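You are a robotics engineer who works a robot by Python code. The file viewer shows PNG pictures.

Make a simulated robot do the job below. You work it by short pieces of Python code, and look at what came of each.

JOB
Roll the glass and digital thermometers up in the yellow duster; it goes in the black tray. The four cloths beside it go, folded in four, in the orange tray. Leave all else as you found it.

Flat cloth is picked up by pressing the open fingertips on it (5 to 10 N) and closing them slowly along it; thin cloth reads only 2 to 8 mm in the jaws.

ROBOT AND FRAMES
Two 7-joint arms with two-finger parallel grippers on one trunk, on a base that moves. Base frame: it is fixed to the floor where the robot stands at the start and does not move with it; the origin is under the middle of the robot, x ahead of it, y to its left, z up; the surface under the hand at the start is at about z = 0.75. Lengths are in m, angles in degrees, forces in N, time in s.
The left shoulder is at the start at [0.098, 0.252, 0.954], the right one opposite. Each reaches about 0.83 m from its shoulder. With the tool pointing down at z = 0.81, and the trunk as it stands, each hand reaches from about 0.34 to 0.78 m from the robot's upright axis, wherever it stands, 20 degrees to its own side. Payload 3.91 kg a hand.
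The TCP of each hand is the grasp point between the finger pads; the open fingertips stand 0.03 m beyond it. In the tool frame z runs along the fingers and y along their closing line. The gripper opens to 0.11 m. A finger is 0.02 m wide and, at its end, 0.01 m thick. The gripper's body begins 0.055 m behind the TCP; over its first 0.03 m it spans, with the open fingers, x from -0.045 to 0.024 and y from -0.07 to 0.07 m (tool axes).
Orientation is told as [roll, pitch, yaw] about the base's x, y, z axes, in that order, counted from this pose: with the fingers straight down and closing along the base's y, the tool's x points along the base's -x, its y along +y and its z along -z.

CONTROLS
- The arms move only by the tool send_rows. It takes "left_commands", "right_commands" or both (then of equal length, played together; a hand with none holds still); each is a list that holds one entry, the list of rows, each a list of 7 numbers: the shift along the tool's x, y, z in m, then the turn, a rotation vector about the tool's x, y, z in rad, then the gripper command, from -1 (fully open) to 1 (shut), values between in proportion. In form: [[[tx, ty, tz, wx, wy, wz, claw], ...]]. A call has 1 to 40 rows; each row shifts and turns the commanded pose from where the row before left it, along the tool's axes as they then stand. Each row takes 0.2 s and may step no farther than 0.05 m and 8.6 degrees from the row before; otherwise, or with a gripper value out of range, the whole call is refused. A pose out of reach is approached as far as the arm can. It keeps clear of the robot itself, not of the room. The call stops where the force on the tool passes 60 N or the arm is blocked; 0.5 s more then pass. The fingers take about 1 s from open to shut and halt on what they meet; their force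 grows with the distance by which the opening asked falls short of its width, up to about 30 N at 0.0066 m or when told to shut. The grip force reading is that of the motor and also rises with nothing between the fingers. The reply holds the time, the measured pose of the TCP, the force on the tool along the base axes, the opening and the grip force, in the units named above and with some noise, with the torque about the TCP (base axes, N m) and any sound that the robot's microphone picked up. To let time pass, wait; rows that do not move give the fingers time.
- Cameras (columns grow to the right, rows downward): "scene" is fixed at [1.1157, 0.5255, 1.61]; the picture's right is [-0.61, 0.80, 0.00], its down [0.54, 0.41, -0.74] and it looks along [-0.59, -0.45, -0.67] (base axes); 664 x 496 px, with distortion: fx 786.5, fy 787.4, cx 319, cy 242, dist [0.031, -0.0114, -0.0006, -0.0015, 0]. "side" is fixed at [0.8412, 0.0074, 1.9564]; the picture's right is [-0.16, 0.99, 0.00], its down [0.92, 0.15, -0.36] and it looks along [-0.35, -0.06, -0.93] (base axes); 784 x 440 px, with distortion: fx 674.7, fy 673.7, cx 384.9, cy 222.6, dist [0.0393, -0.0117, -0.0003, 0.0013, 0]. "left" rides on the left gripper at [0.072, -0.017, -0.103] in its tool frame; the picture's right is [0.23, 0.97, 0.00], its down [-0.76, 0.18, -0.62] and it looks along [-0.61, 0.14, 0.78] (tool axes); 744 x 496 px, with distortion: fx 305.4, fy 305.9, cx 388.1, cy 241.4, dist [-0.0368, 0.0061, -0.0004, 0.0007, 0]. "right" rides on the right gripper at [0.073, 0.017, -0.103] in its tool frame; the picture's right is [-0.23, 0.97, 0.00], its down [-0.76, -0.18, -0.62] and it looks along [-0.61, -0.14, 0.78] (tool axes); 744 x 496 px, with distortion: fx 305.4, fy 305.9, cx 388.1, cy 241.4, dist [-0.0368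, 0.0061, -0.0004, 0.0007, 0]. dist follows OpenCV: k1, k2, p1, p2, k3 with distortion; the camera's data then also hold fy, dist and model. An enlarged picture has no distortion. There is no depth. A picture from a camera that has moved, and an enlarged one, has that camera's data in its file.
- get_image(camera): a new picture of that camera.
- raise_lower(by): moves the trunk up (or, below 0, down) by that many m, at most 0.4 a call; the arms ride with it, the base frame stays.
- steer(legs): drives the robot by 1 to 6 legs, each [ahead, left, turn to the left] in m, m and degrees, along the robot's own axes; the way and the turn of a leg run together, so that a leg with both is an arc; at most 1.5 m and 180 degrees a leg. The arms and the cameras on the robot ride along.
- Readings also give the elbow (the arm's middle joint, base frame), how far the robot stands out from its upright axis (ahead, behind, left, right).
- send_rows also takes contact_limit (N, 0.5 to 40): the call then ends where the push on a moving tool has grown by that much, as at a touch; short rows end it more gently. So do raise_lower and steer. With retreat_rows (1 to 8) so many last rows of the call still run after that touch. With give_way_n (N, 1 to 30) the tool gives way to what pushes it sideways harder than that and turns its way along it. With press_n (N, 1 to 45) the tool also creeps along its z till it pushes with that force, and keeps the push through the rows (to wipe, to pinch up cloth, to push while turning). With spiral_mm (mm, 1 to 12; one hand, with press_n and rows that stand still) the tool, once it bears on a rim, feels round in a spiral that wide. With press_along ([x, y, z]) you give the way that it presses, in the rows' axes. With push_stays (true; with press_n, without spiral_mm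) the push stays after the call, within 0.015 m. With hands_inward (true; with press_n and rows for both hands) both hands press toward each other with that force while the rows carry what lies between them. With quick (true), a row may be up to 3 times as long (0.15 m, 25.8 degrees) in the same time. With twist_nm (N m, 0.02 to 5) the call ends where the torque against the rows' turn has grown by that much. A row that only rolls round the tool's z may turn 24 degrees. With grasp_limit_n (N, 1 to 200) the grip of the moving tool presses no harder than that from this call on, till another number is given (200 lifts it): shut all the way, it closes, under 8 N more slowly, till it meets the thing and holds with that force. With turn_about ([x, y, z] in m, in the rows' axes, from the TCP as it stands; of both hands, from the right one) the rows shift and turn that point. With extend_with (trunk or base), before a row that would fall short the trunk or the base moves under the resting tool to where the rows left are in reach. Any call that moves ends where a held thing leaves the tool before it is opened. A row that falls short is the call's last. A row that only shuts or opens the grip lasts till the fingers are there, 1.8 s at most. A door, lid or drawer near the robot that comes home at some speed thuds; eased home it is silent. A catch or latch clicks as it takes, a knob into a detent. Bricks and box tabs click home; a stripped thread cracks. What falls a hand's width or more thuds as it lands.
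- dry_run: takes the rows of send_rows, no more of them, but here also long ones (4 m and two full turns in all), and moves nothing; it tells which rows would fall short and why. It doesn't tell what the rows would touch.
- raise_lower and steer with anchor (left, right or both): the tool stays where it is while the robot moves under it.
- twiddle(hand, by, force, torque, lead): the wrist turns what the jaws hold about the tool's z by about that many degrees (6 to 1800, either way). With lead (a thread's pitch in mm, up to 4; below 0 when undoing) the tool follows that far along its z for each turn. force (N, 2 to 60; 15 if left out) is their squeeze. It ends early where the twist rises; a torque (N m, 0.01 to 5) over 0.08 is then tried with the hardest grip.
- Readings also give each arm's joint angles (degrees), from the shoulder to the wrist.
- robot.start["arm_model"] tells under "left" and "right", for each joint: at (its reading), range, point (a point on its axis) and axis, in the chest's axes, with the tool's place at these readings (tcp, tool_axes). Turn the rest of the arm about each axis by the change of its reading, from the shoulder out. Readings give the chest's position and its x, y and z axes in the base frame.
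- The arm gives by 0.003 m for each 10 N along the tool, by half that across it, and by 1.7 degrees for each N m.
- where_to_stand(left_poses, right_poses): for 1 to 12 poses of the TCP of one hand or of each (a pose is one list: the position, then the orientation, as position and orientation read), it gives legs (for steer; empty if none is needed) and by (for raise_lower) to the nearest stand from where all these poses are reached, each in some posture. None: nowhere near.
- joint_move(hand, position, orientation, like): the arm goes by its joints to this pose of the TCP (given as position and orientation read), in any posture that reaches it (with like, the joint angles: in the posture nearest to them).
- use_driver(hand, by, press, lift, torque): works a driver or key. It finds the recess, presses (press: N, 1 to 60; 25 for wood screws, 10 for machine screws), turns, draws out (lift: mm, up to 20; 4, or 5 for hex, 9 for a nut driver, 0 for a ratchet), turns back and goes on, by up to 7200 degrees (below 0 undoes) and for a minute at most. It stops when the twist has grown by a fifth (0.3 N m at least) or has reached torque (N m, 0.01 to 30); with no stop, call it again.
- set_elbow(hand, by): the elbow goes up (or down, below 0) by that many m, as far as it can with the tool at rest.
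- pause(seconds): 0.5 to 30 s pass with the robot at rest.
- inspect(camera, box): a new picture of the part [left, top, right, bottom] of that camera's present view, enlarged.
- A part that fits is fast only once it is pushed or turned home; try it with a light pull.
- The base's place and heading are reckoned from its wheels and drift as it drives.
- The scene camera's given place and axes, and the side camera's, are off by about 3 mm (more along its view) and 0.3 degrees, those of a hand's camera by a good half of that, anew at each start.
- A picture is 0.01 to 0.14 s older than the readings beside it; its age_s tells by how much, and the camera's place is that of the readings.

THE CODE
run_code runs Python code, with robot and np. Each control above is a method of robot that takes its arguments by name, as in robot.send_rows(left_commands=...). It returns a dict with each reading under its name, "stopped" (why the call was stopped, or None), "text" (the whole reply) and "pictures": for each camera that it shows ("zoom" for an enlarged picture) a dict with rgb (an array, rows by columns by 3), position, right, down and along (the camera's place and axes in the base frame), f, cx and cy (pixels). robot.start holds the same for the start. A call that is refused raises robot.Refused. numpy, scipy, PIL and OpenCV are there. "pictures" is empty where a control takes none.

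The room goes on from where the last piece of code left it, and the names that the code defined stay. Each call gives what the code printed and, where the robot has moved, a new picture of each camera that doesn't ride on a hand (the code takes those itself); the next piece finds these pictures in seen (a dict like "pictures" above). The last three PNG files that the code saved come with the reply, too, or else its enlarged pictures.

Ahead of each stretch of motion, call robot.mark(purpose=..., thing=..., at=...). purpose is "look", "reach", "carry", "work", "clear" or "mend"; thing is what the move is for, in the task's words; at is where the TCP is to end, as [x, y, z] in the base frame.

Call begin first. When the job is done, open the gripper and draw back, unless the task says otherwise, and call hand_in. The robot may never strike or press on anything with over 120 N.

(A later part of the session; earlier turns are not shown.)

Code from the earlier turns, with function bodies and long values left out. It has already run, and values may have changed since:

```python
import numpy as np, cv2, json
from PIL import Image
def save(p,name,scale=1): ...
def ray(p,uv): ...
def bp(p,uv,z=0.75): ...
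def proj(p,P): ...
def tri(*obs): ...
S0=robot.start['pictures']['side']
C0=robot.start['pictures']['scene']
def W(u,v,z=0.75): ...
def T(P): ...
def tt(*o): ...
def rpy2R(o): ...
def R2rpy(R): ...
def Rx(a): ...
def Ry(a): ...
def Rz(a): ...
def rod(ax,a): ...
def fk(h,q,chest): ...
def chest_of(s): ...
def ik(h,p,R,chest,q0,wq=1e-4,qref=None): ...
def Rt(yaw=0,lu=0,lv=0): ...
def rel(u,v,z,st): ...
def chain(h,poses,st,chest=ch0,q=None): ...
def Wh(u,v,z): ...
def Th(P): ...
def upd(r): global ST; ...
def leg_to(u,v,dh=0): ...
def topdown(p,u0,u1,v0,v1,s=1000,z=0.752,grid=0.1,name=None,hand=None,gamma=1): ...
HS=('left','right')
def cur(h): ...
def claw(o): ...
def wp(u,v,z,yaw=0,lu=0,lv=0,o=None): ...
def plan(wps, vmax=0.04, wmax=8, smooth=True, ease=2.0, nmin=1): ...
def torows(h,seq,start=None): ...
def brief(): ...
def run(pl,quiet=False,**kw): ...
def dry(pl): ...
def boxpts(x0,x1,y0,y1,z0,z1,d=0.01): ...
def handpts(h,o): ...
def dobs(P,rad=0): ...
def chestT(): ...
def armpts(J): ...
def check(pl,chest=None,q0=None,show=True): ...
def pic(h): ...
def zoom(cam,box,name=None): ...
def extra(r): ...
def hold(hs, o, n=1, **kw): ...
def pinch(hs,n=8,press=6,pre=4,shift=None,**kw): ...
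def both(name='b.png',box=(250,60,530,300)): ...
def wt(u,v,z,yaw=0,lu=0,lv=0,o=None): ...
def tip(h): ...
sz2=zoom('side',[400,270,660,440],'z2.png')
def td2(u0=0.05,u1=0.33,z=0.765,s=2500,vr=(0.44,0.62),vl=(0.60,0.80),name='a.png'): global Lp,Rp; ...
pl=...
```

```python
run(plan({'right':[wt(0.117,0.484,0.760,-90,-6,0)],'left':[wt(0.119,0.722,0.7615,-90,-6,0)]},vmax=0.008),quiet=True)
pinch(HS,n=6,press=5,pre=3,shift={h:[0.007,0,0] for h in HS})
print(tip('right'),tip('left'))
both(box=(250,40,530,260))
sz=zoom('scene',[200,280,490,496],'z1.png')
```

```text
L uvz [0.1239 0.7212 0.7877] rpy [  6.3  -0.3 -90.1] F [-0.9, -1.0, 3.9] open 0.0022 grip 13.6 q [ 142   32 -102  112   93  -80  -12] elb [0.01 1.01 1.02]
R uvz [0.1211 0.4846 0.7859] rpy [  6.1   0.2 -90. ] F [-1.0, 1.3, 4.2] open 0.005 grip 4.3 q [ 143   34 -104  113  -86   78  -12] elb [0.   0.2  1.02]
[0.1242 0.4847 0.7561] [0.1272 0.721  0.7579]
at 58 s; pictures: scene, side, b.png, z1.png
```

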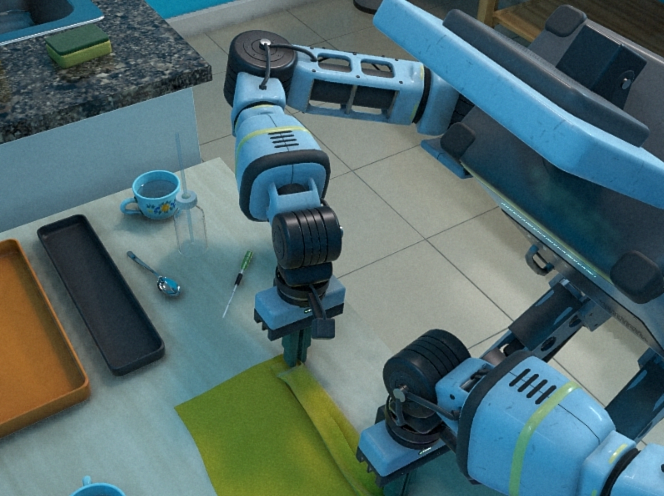

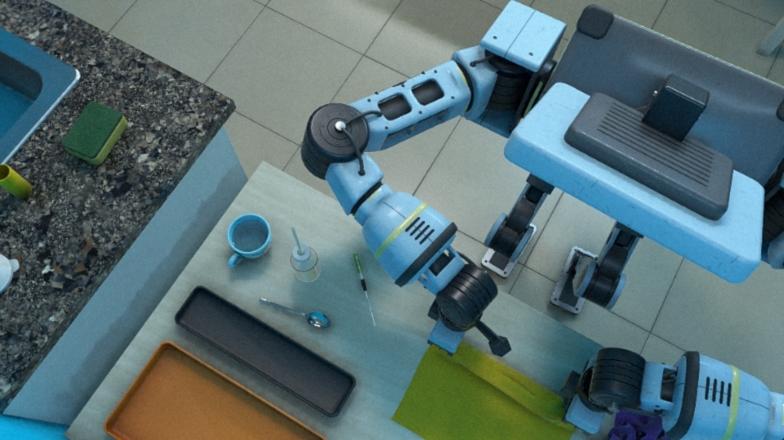

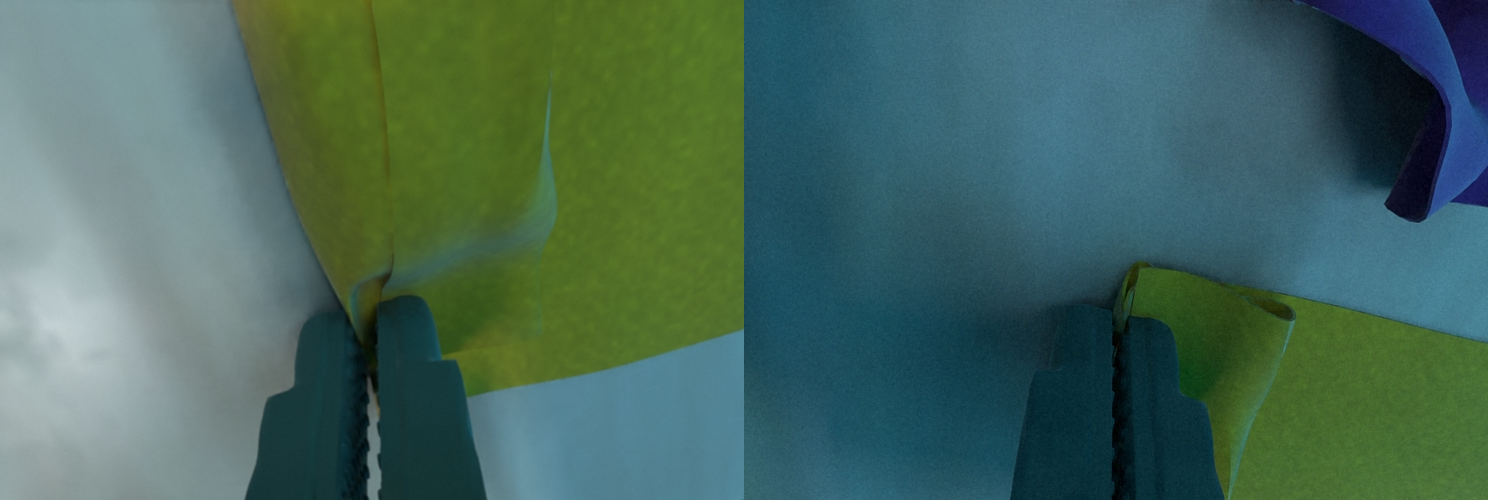

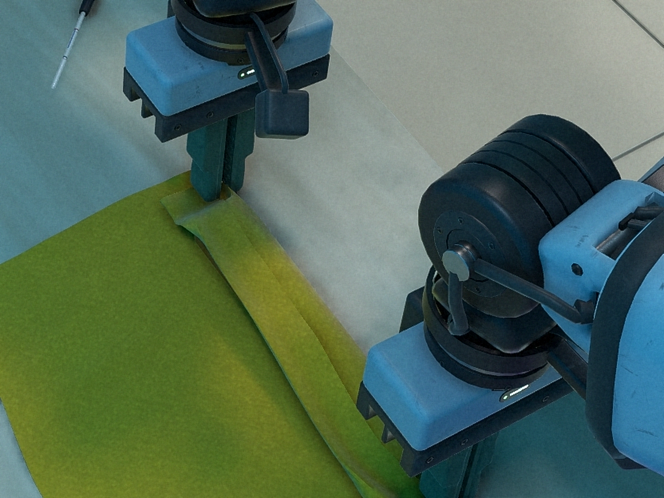

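```python
def arc2(arc,vr,vl,lean=0,dzl=0.001,dul=0.002,o=None):
    return {'right':[wt(a[0],vr,a[1],-90,a[2],-lean*max(a[2],0),a[3] if len(a)>3 else o) for a in arc],'left':[wt(a[0]+dul,vl,a[1]+dzl,-90,a[2],lean*max(a[2],0),a[3] if len(a)>3 else o) for a in arc]}
robot.mark(purpose='work',thing='yellow duster: roll over',at=list(Wh(0.205,0.484,0.795)))
pl=plan(arc2([(0.125,0.771,0),(0.135,0.784,10),(0.152,0.789,20)],0.4842,0.7215,0.1),vmax=0.008,wmax=5)
run(pl)
both(box=(220,0,560,280))
sz=zoom('scene',[200,280,490,496],'z1.png')
sz2=zoom('side',[400,270,660,440],'z2.png')
```

```text
rows 10 t 60.0
L uvz [0.1654 0.7227 0.8157] rpy [-20.1  -1.3 -89.2] F [-0.8, -0.1, 0.9] open 0.002 grip 13.9 q [138  23 -98  79 117 -97 -33] elb [0.03 0.96 1.  ]
R uvz [0.1625 0.4824 0.8146] rpy [-19.9   2.1 -90.7] F [0.1, 0.6, -0.3] open 0.002 grip 30.3 q [139  25 -99  81 -62  96 -34] elb [0.03 0.24 1.01]
at 60 s; pictures: scene, side, b.png, z1.png, z2.png
```

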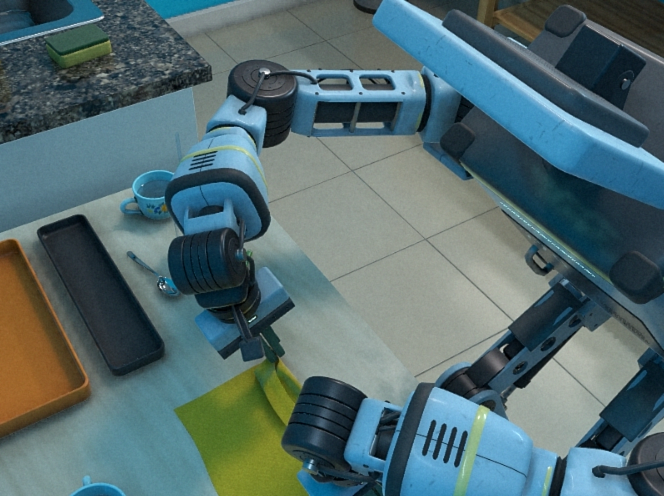

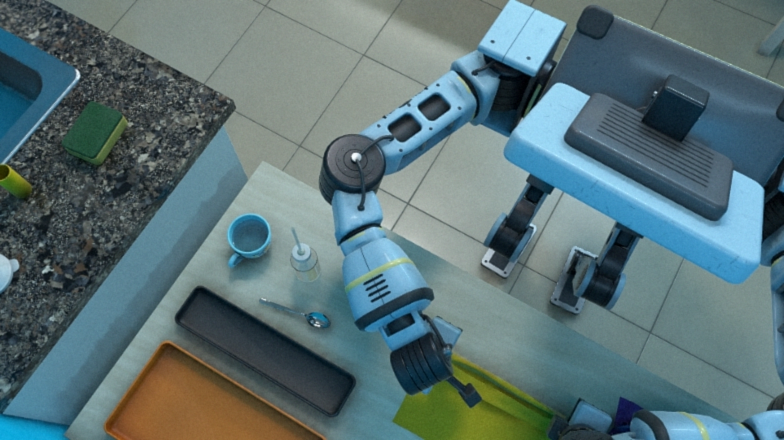

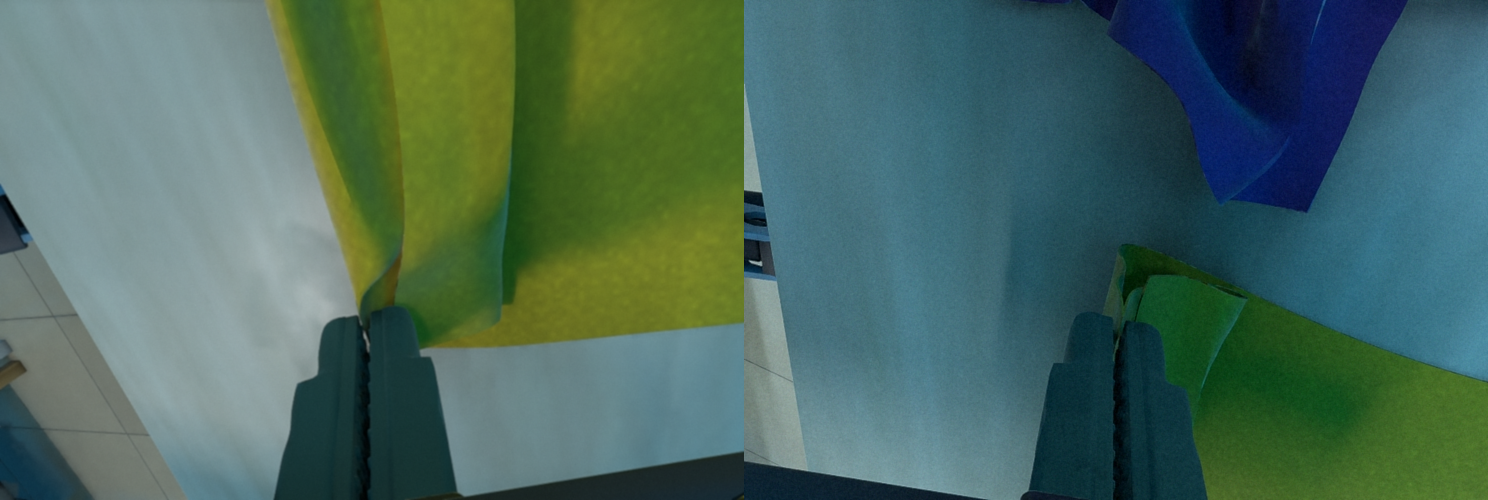

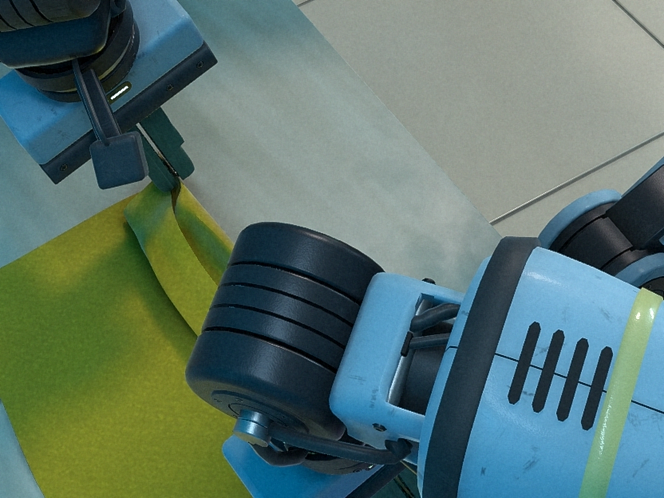

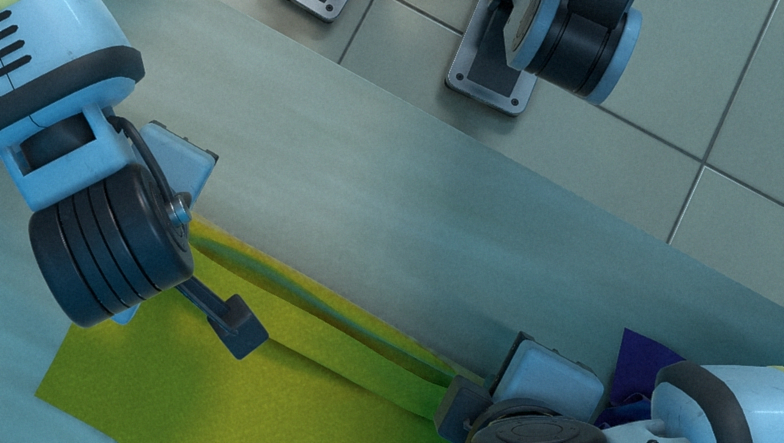

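```python
Rp=pic('right');Lp=pic('left')
Image.fromarray(np.hstack([Rp['rgb'],Lp['rgb']])).save('b.png')
sz3=zoom('side',[450,330,580,430],'z2.png')
zl=zoom('left',[320,100,480,290],'z1.png')
print(Th(Rp['position']),Th(Lp['position']),T(S0['position']),T(C0['position']))
```

```text
[0.2144 0.5516 0.9082] [0.1835 0.7981 0.9178] [0.3891 0.5053 1.9564] [0.4617 1.0871 1.61  ]
at 60 s; pictures: b.png, z2.png, z1.png
```

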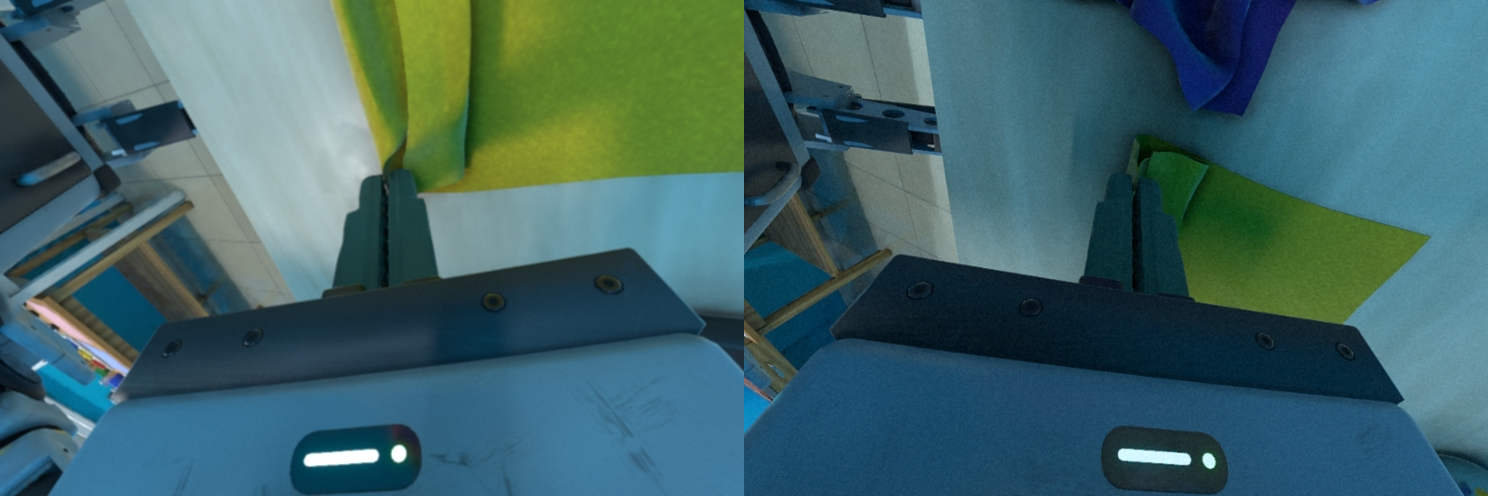

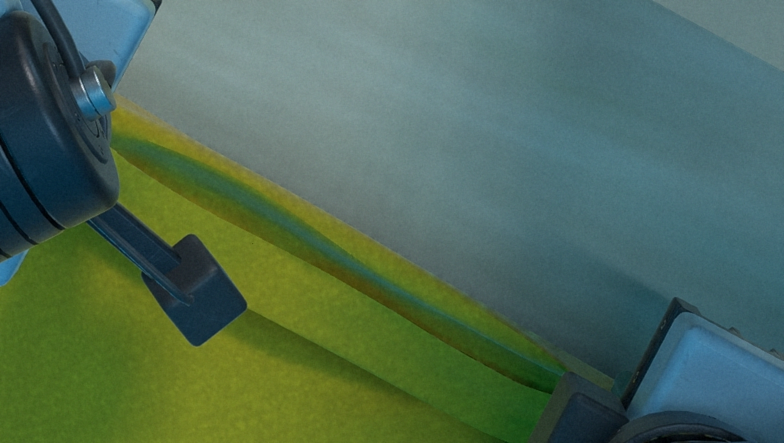

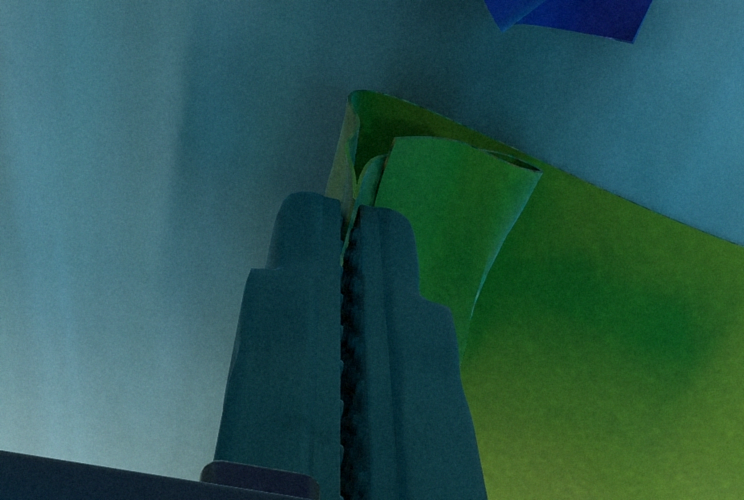

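```python
for z in (0.757,0.775,0.79):
    print(z,'side rear edge',T(bp(sz3,[(300,198)],z))[0],'ridge',T(bp(sz3,[(285,215)],z))[0],'hem end',T(bp(sz3,[(270,235)],z))[0],'front',T(bp(sz3,[(250,310)],z))[0])
    print(z,'right rear',Th(bp(Rp,[(335,10)],z))[0],'ridge',Th(bp(Rp,[(352,10)],z))[0],'hem end',Th(bp(Rp,[(400,10)],z))[0],'front',Th(bp(Rp,[(470,10)],z))[0])
print('far corner',T(bp(sz2,[(35,395)],0.756)))
```

```text
0.757 side rear edge [0.1434 0.5836 0.757 ] ridge [0.1523 0.5815 0.757 ] hem end [0.1621 0.5799 0.757 ] front [0.1916 0.5861 0.757 ]
0.757 right rear [0.1343 0.5611 0.757 ] ridge [0.1425 0.5592 0.757 ] hem end [0.1642 0.5543 0.757 ] front [0.1926 0.548  0.757 ]
0.775 side rear edge [0.1471 0.5824 0.775 ] ridge [0.1558 0.5803 0.775 ] hem end [0.1655 0.5787 0.775 ] front [0.1946 0.5849 0.775 ]
0.775 right rear [0.1438 0.56   0.775 ] ridge [0.151  0.5583 0.775 ] hem end [0.1701 0.5539 0.775 ] front [0.1952 0.5484 0.775 ]
0.79 side rear edge [0.1502 0.5815 0.79  ] ridge [0.1588 0.5794 0.79  ] hem end [0.1684 0.5778 0.79  ] front [0.197  0.5839 0.79  ]
0.79 right rear [0.1517 0.559  0.79  ] ridge [0.1582 0.5575 0.79  ] hem end [0.1751 0.5537 0.79  ] front [0.1973 0.5488 0.79  ]
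far corner [[0.3007 0.4687 0.756 ]]
at 60 s; pictures: none, as the robot has not moved
```

```python
robot.mark(purpose='mend',thing='yellow duster: lay the fold back',at=list(Wh(0.134,0.484,0.79)))
pl=plan(arc2([(0.143,0.779,10),(0.135,0.763,0)],0.4845,0.721,0.1),vmax=0.008,wmax=5)
run(pl)
both(box=(220,0,560,280))
sz=zoom('scene',[200,280,490,496],'z1.png')
sz2=zoom('side',[400,270,660,440],'z2.png')
```

```text
rows 7 t 61.7
L uvz [0.1368 0.721  0.7944] rpy [ -0.3  -0.3 -90. ] F [0.1, 0.2, 0.3] open 0.002 grip 13.8 q [ 140   30 -100  104  100  -84  -18] elb [0.01 1.   1.01]
R uvz [0.1352 0.4856 0.7938] rpy [ -0.1  -0.1 -90.3] F [0.3, 0.2, 0.6] open 0.002 grip 29.7 q [ 143   31 -103  105  -79   82  -19] elb [0.01 0.21 1.02]
at 62 s; pictures: scene, side, b.png, z1.png, z2.png
```

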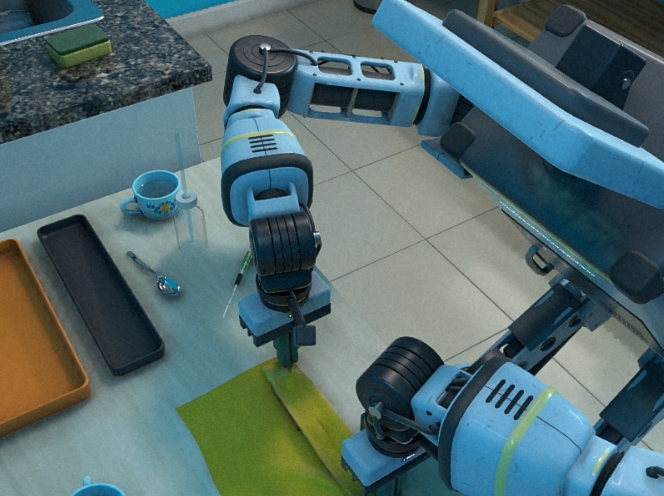

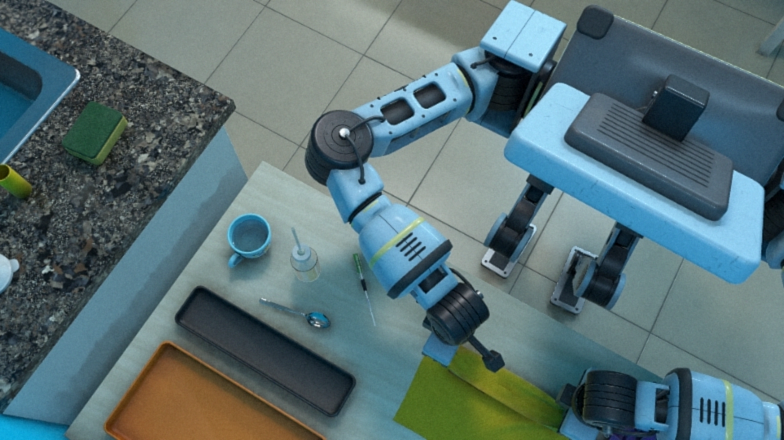

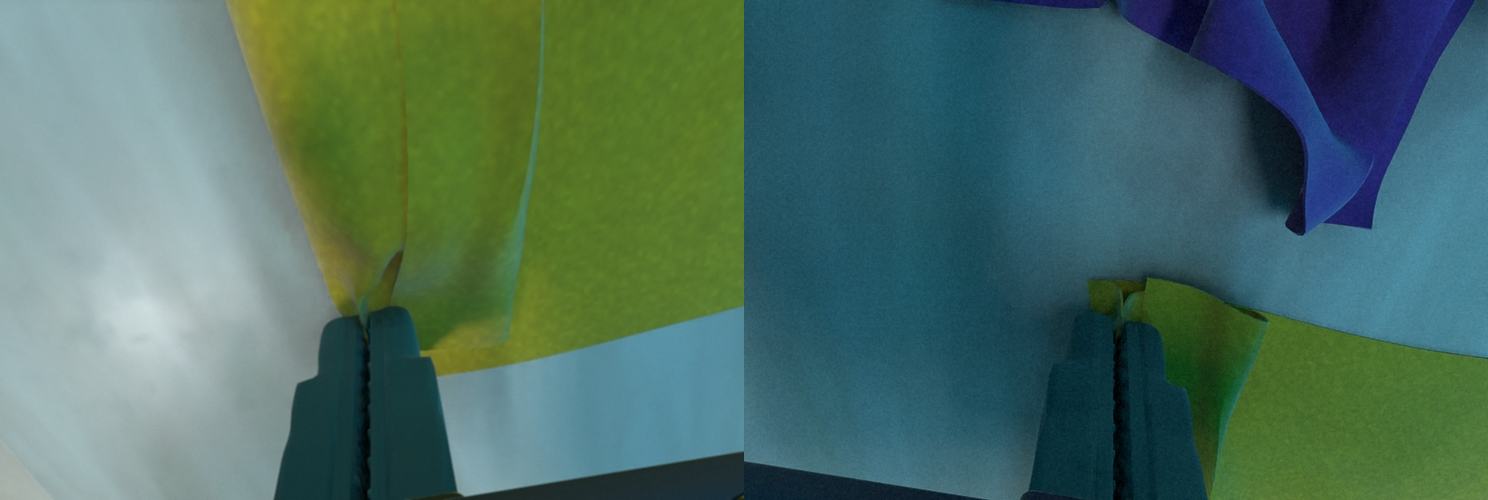

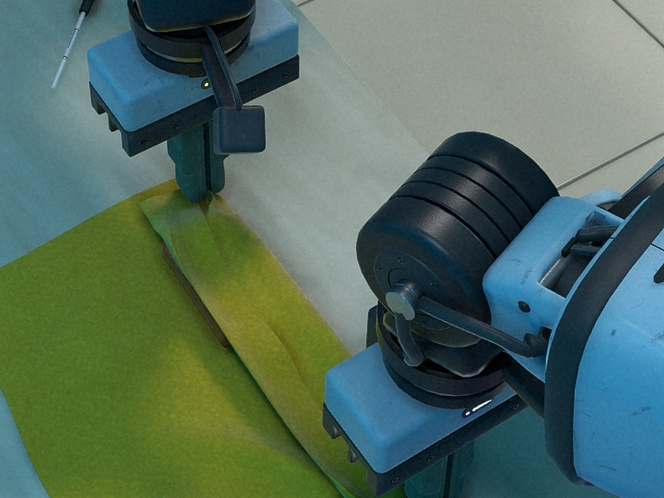

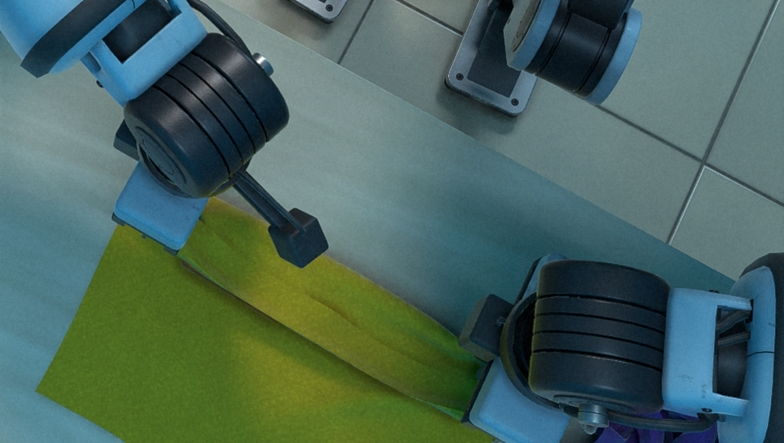

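```python
robot.mark(purpose='clear',thing='yellow duster',at=list(Wh(0.14,0.486,0.83)))
run(plan(arc2([(0.134,0.765,0,0.016)],0.4855,0.721),nmin=3,ease=0),quiet=True)
robot.mark(purpose='reach',thing='far edge of the yellow duster',at=list(Wh(0.278,0.523,0.786)))
pl=plan({'right':[wt(0.136,0.486,0.795,-90,0,0,0.022),wt(0.21,0.505,0.815,-90),wt(0.276,0.523,0.785,-90)],
         'left':[wt(0.138,0.721,0.796,-90,0,0,0.022),wt(0.21,0.705,0.815,-90),wt(0.276,0.688,0.786,-90)]},vmax=0.025)
check(pl);dry(pl);run(pl)
td2(0.10,0.33,z=0.756,s=3000,vr=(0.44,0.6),vl=(0.62,0.78))
sz2=zoom('side',[370,270,660,440],'z2.png')
```

```text
right hand {} arm {'straw': 0.077} zmin 0.771 ikerr 0.0000 qmin [ 139.   11. -103.   60.  -79.   82.  -43.] qmax [ 146.   32. -100.  105.  -75.   88.  -19.]
left hand {} arm {} zmin 0.773 ikerr 0.0000 qmin [ 138.   11. -100.   59.  100.  -89.  -43.] qmax [144.  30. -98. 104. 104. -84. -18.]
hand-hand 0.025
dry 10 every row is in reach
rows 10 t 65.4
L uvz [0.2754 0.6882 0.8161] rpy [  0.3  -0.1 -90. ] F [0.0, 0.4, 0.2] open 0.023 grip 0.1 q [138  11 -99  60 102 -89 -42] elb [0.05 0.9  1.01]
R uvz [0.2756 0.5239 0.815 ] rpy [ -0.1   0.1 -89.8] F [-0.2, 0.1, -0.1] open 0.023 grip 0.0 q [ 139   11 -102   60  -76   87  -43] elb [0.04 0.32 1.01]
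at 65 s; pictures: scene, side, a.png, z2.png
```

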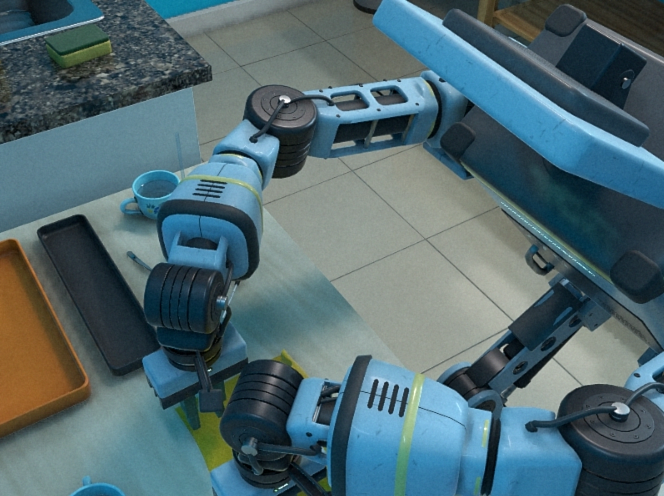

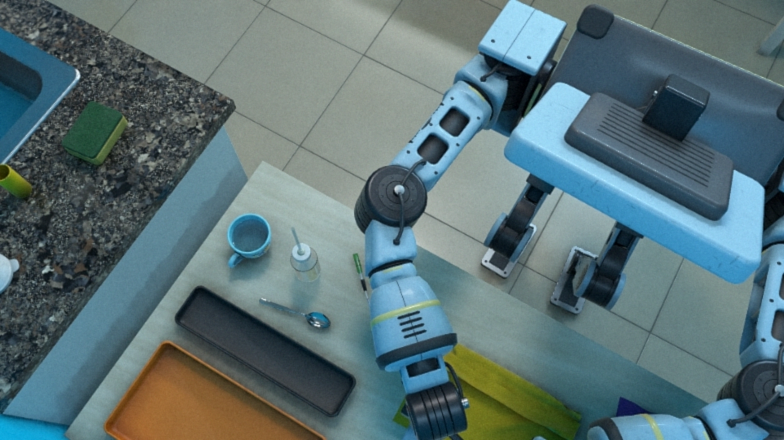

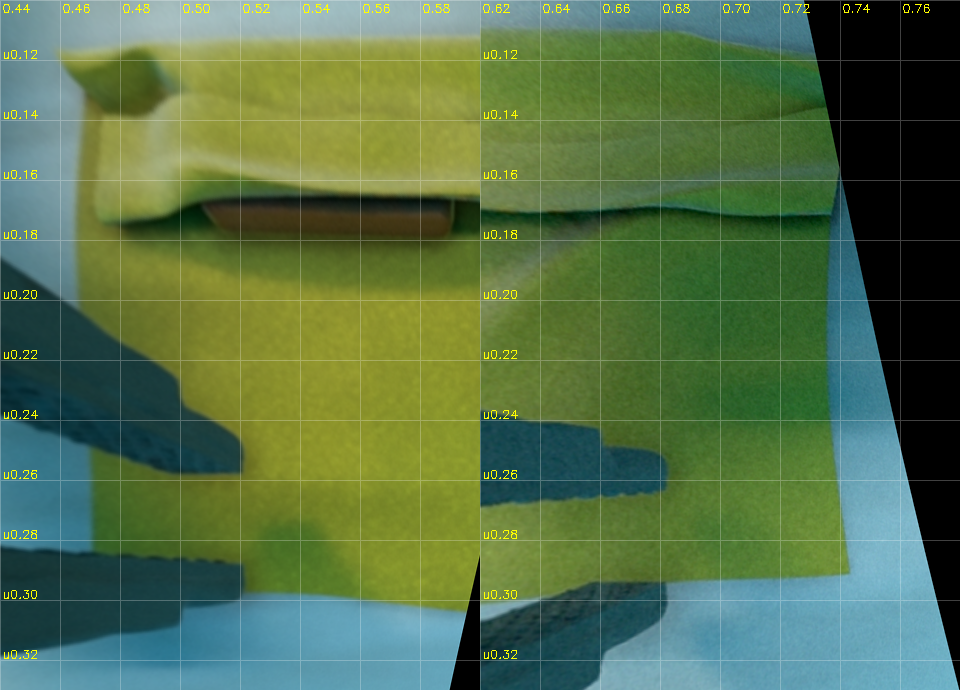

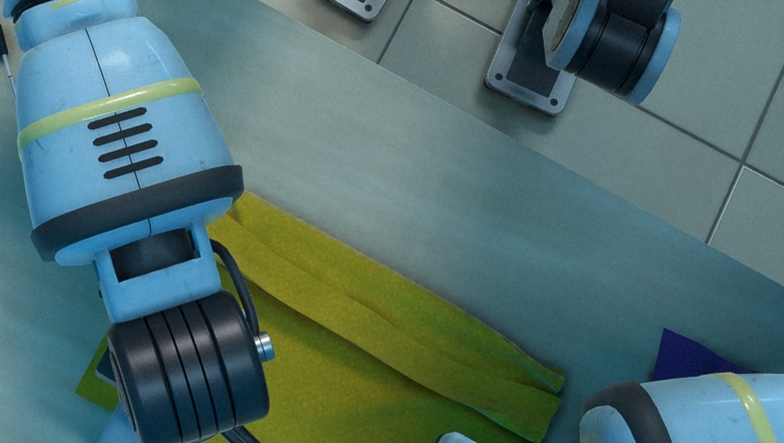

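```python
run(plan({'right':[wt(0.2820,0.523,0.7575,-90)],'left':[wt(0.278,0.688,0.7585,-90)]},vmax=0.012),quiet=True)
pinch(HS,n=6,press=6,pre=3,shift={h:[-0.009,0,0] for h in HS})
print(tip('right'),tip('left'))
both(box=(290,70,490,230))
```

```text
L uvz [0.2688 0.6873 0.7886] rpy [  0.3  -0.1 -90. ] F [1.7, -0.5, 7.0] open 0.0017 grip 20.5 q [135  12 -99  63  99 -86 -40] elb [0.05 0.9  0.99]
R uvz [0.2739 0.523  0.7872] rpy [  0.4  -0.1 -90.2] F [1.2, -0.3, 4.7] open 0.0 grip 4.0 q [ 137   12 -103   62  -78   85  -42] elb [0.05 0.32 1.  ]
[0.2741 0.523  0.7572] [0.2689 0.6873 0.7586]
at 70 s; pictures: scene, side, b.png
```

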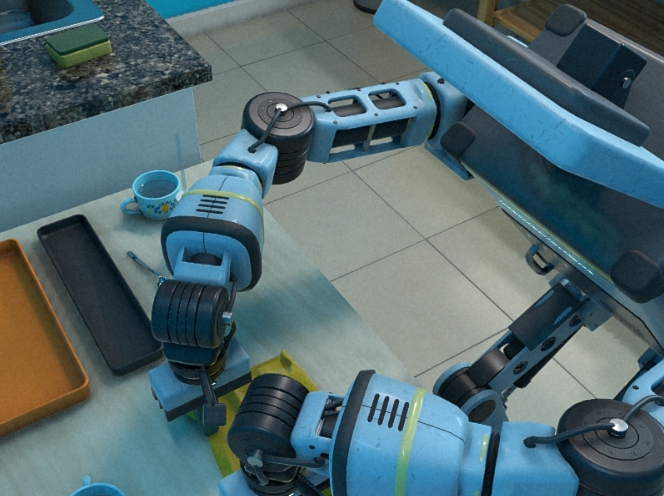

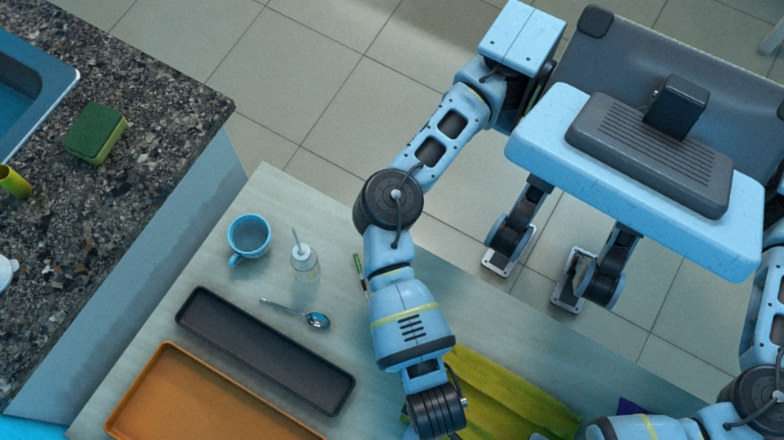

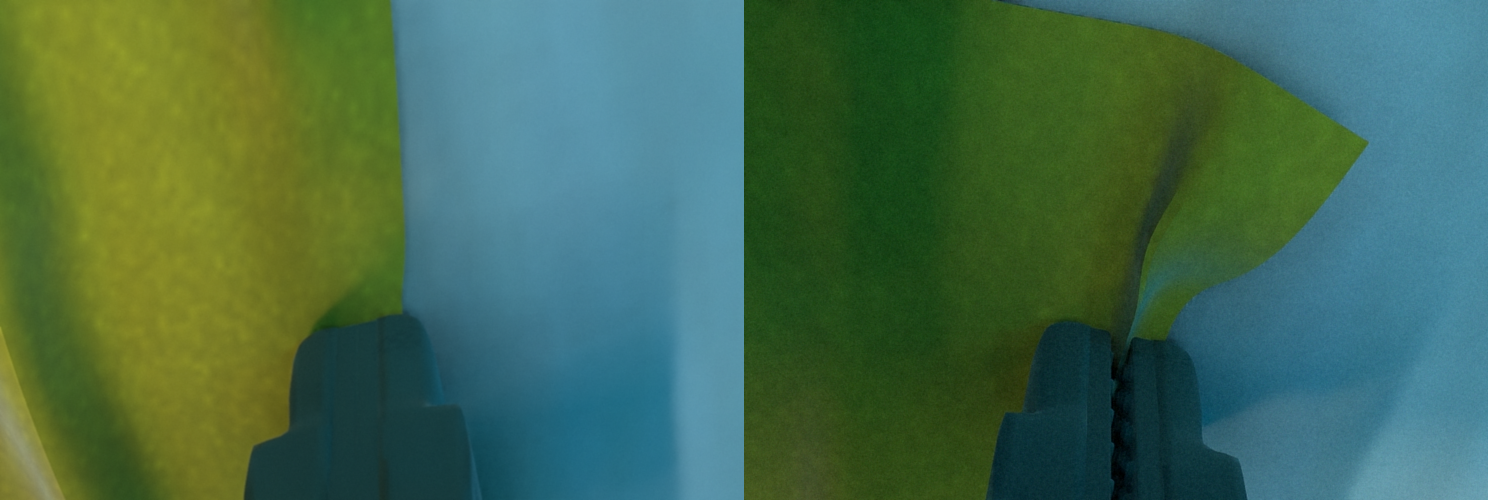

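```python
robot.mark(purpose='mend',thing='far edge of the yellow duster',at=list(Wh(0.258,0.523,0.787)))
run(plan({'right':[wt(0.274,0.523,0.764,-90,0,0,0.0),wt(0.262,0.523,0.768,-90,0,0,0.028)]},vmax=0.006,nmin=4,ease=0))
td2(0.10,0.33,z=0.756,s=3000,vr=(0.44,0.6),vl=(0.62,0.78))
sz2=zoom('side',[370,270,660,440],'z2.png')
```

```text
rows 4 t 70.8
L uvz [0.2689 0.6874 0.7886] rpy [  0.3  -0.1 -90. ] F [1.0, -0.4, 6.9] open 0.0017 grip 20.2 q [135  12 -99  63  99 -86 -40] elb [0.05 0.9  0.99]
R uvz [0.2615 0.522  0.7954] rpy [ -0.1   0.2 -90.2] F [0.0, 0.0, 0.0] open 0.028 grip 0.2 q [ 138   14 -102   66  -77   85  -40] elb [0.04 0.3  1.  ]
at 71 s; pictures: scene, side, a.png, z2.png
```

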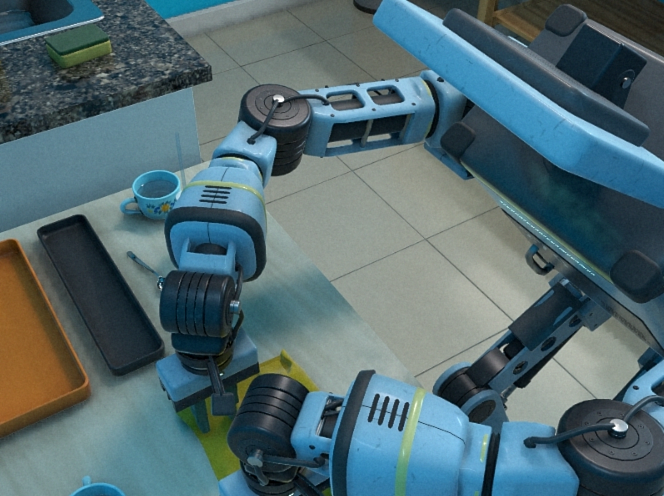

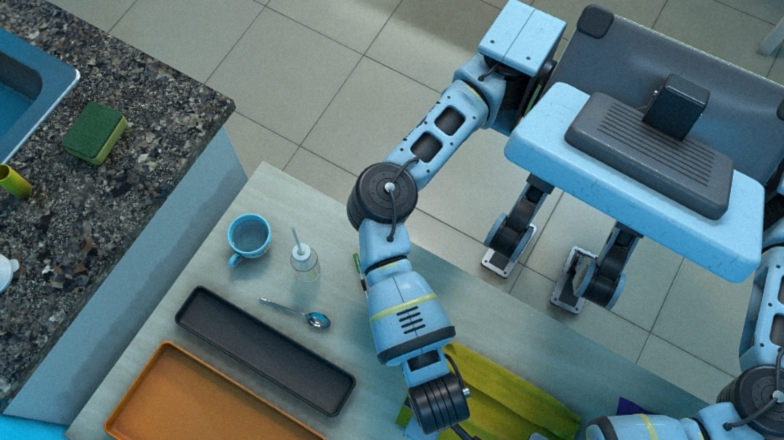

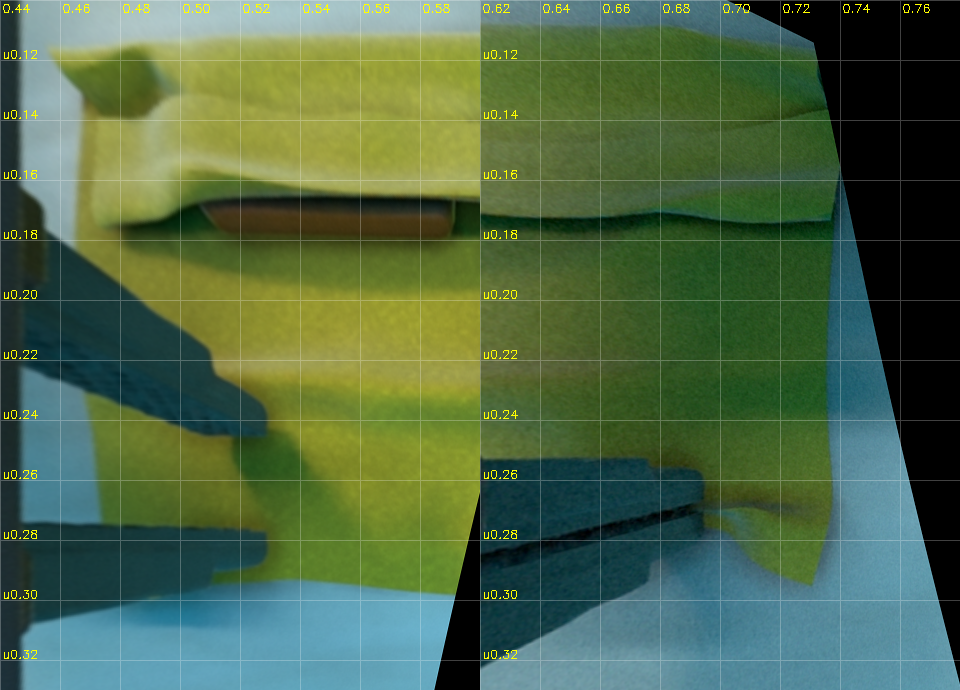

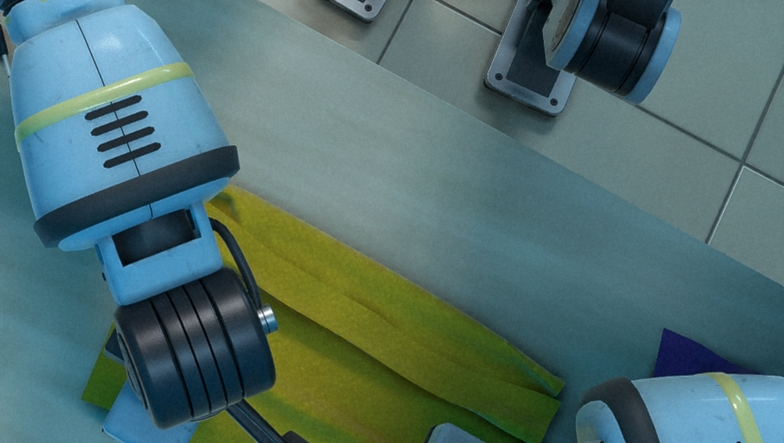

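```python
run(plan({'right':[wt(0.2745,0.523,0.760,-90,-0.5),wt(0.2745,0.523,0.7565,-90,-0.5)]},vmax=0.008,ease=1),quiet=True)
pinch('right',n=7,press=9,pre=3,shift={'right':[-0.004,0,0]})
print(tip('right'),tip('left'))
both(box=(290,70,490,230))
```

```text
L uvz [0.2686 0.6875 0.7886] rpy [  0.2  -0.1 -90. ] F [-0.4, -0.3, 6.2] open 0.0017 grip 20.8 q [135  12 -99  63  99 -87 -40] elb [0.05 0.9  0.99]
R uvz [0.2702 0.5241 0.7872] rpy [  0.8  -0.1 -89.6] F [1.4, 0.1, 8.6] open 0.002 grip 9.9 q [ 137   13 -102   63  -78   84  -41] elb [0.05 0.31 1.  ]
[0.2706 0.5241 0.7572] [0.2687 0.6874 0.7586]
at 79 s; pictures: scene, side, b.png
```

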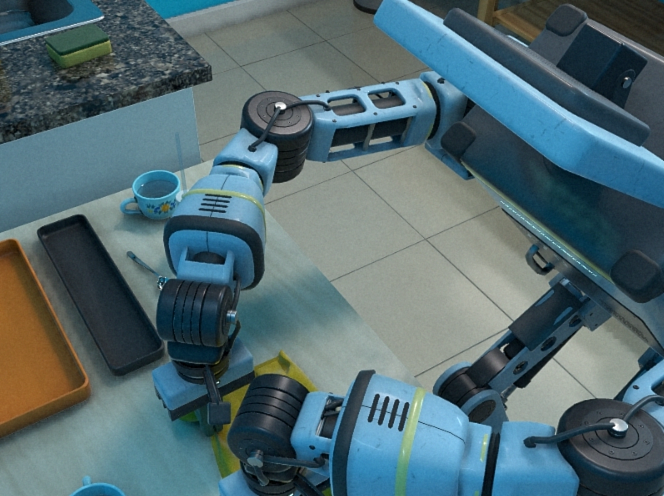

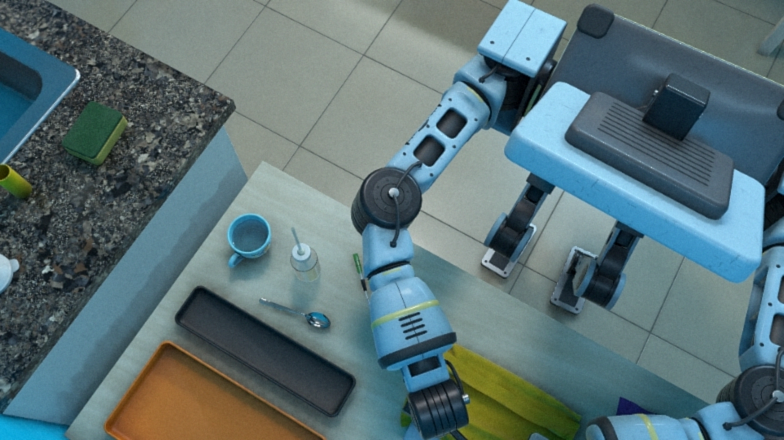

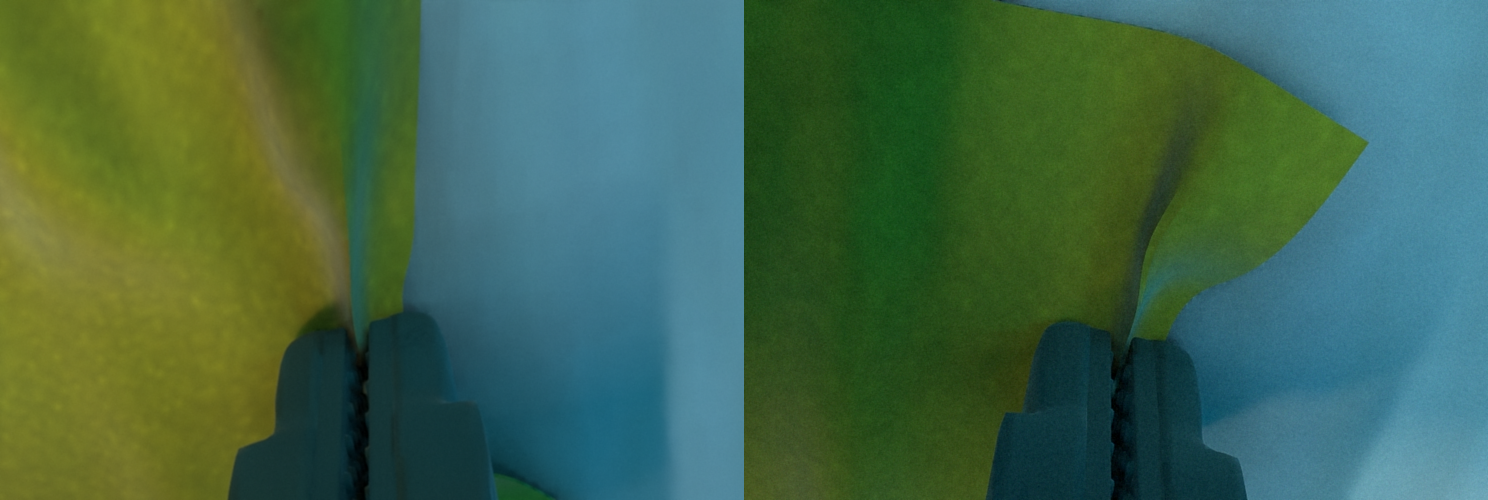

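```python
robot.mark(purpose='work',thing='yellow duster: long end over the bundle',at=list(Wh(0.045,0.524,0.79)))
pl=plan(arc2([(0.262,0.785,0),(0.236,0.825,-3),(0.196,0.852,-8),(0.156,0.866,-12)],0.524,0.6875,0,dul=-0.001),vmax=0.014,wmax=5)
check(pl);run(pl)
both(box=(200,0,580,320))
sz=zoom('scene',[200,280,490,496],'z1.png')
sz2=zoom('side',[400,270,660,440],'z2.png')
```

```text
right hand {} arm {} zmin 0.760 ikerr 0.0000 qmin [ 137.   13. -102.   63.  -80.   85.  -41.] qmax [152.  26. -98. 103. -77.  88. -15.]
left hand {} arm {} zmin 0.762 ikerr 0.0000 qmin [135.  12. -99.  63.  98. -90. -40.] qmax [150.  26. -94. 103. 101. -87. -14.]
hand-hand 0.024
rows 15 t 82.7
L uvz [0.149  0.6871 0.8932] rpy [ 11.9   0.3 -89.8] F [0.6, 0.1, -0.4] open 0.0017 grip 20.4 q [149  26 -94 103  98 -89 -13] elb [0.01 0.98 1.06]
R uvz [0.1504 0.5236 0.8907] rpy [ 11.3   0.  -90.1] F [0.1, -0.1, -0.4] open 0.002 grip 9.7 q [152  26 -98 103 -80  85 -15] elb [0.   0.24 1.08]
at 83 s; pictures: scene, side, b.png, z1.png, z2.png
```

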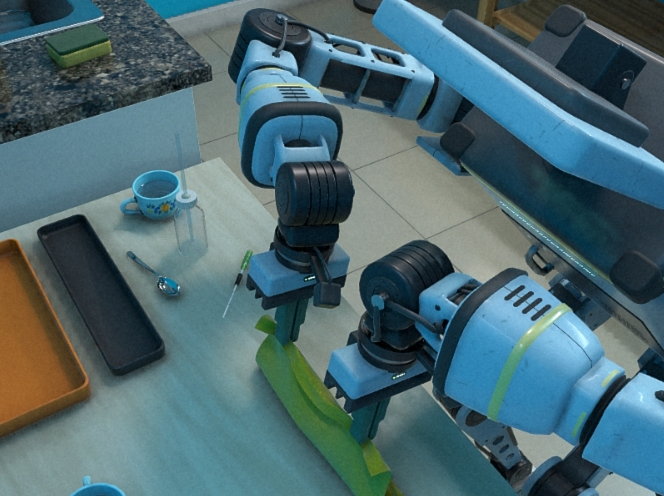

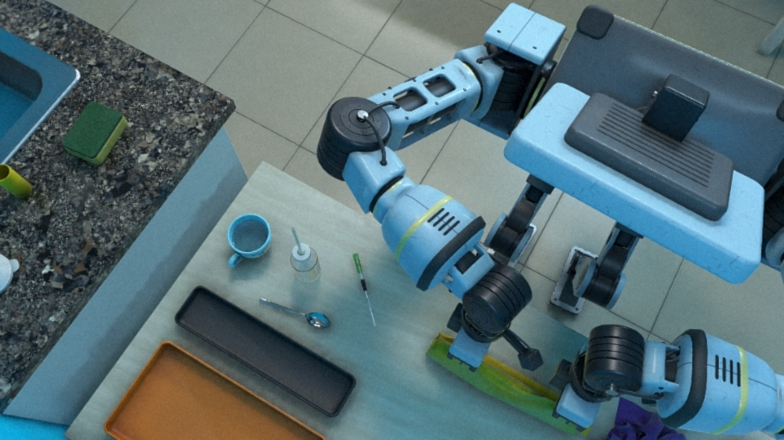

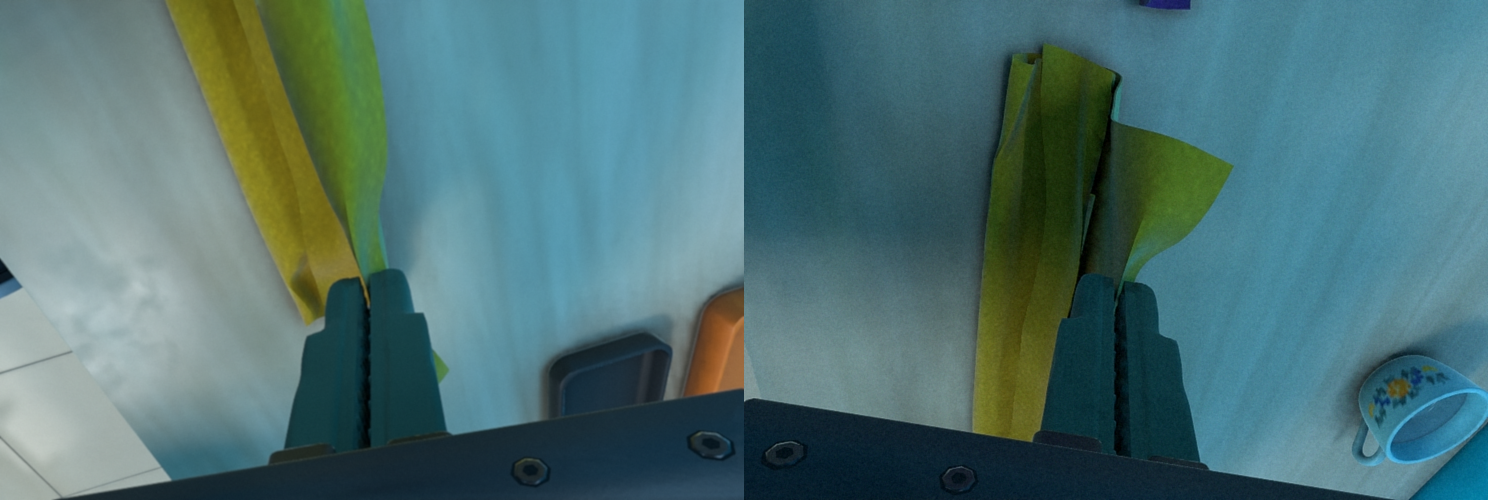

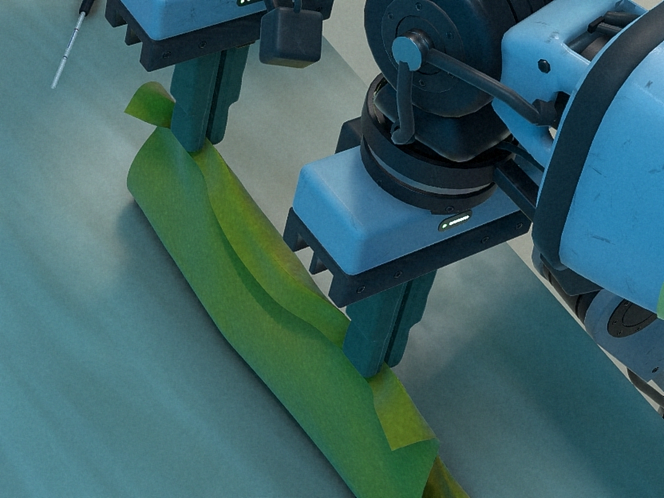

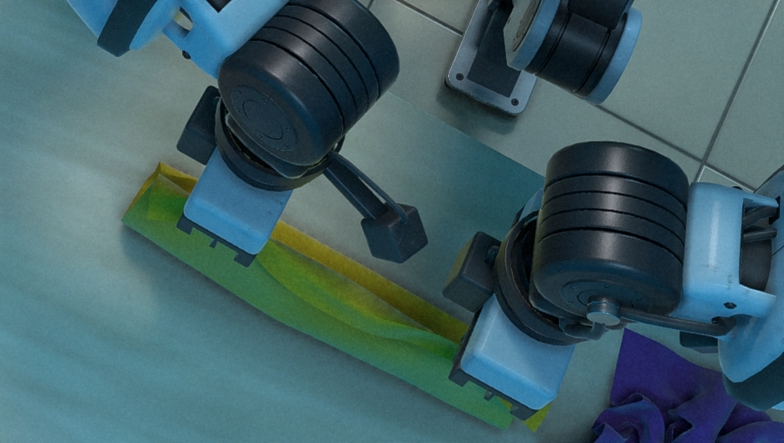

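```python
for z in (0.76,0.775):
    print(z,T(bp(sz2,[(122,221),(200,270),(285,325),(400,380),(160,163),(330,251),(470,323)],z)))
    print(z,T(bp(sz,[(128,190),(180,272),(228,343),(300,428)],z)))
td2(0.05,0.25,z=0.765,s=3000,vr=(0.44,0.6),vl=(0.62,0.78))
```

```text
0.76 [[0.1733 0.4636 0.76  ]
 [0.1758 0.5246 0.76  ]
 [0.1795 0.5902 0.76  ]
 [0.1733 0.6714 0.76  ]
 [0.1256 0.4671 0.76  ]
 [0.121  0.5944 0.76  ]
 [0.1171 0.6958 0.76  ]]
0.76 [[0.1727 0.4584 0.76  ]
 [0.1759 0.5269 0.76  ]
 [0.1771 0.5827 0.76  ]
 [0.1718 0.6488 0.76  ]]
0.775 [[0.176  0.4641 0.775 ]
 [0.1785 0.5244 0.775 ]
 [0.1821 0.5891 0.775 ]
 [0.176  0.6693 0.775 ]
 [0.1289 0.4676 0.775 ]
 [0.1244 0.5933 0.775 ]
 [0.1205 0.6934 0.775 ]]
0.775 [[0.1778 0.4695 0.775 ]
 [0.181  0.5368 0.775 ]
 [0.1821 0.5916 0.775 ]
 [0.1769 0.6565 0.775 ]]
at 83 s; pictures: a.png
```

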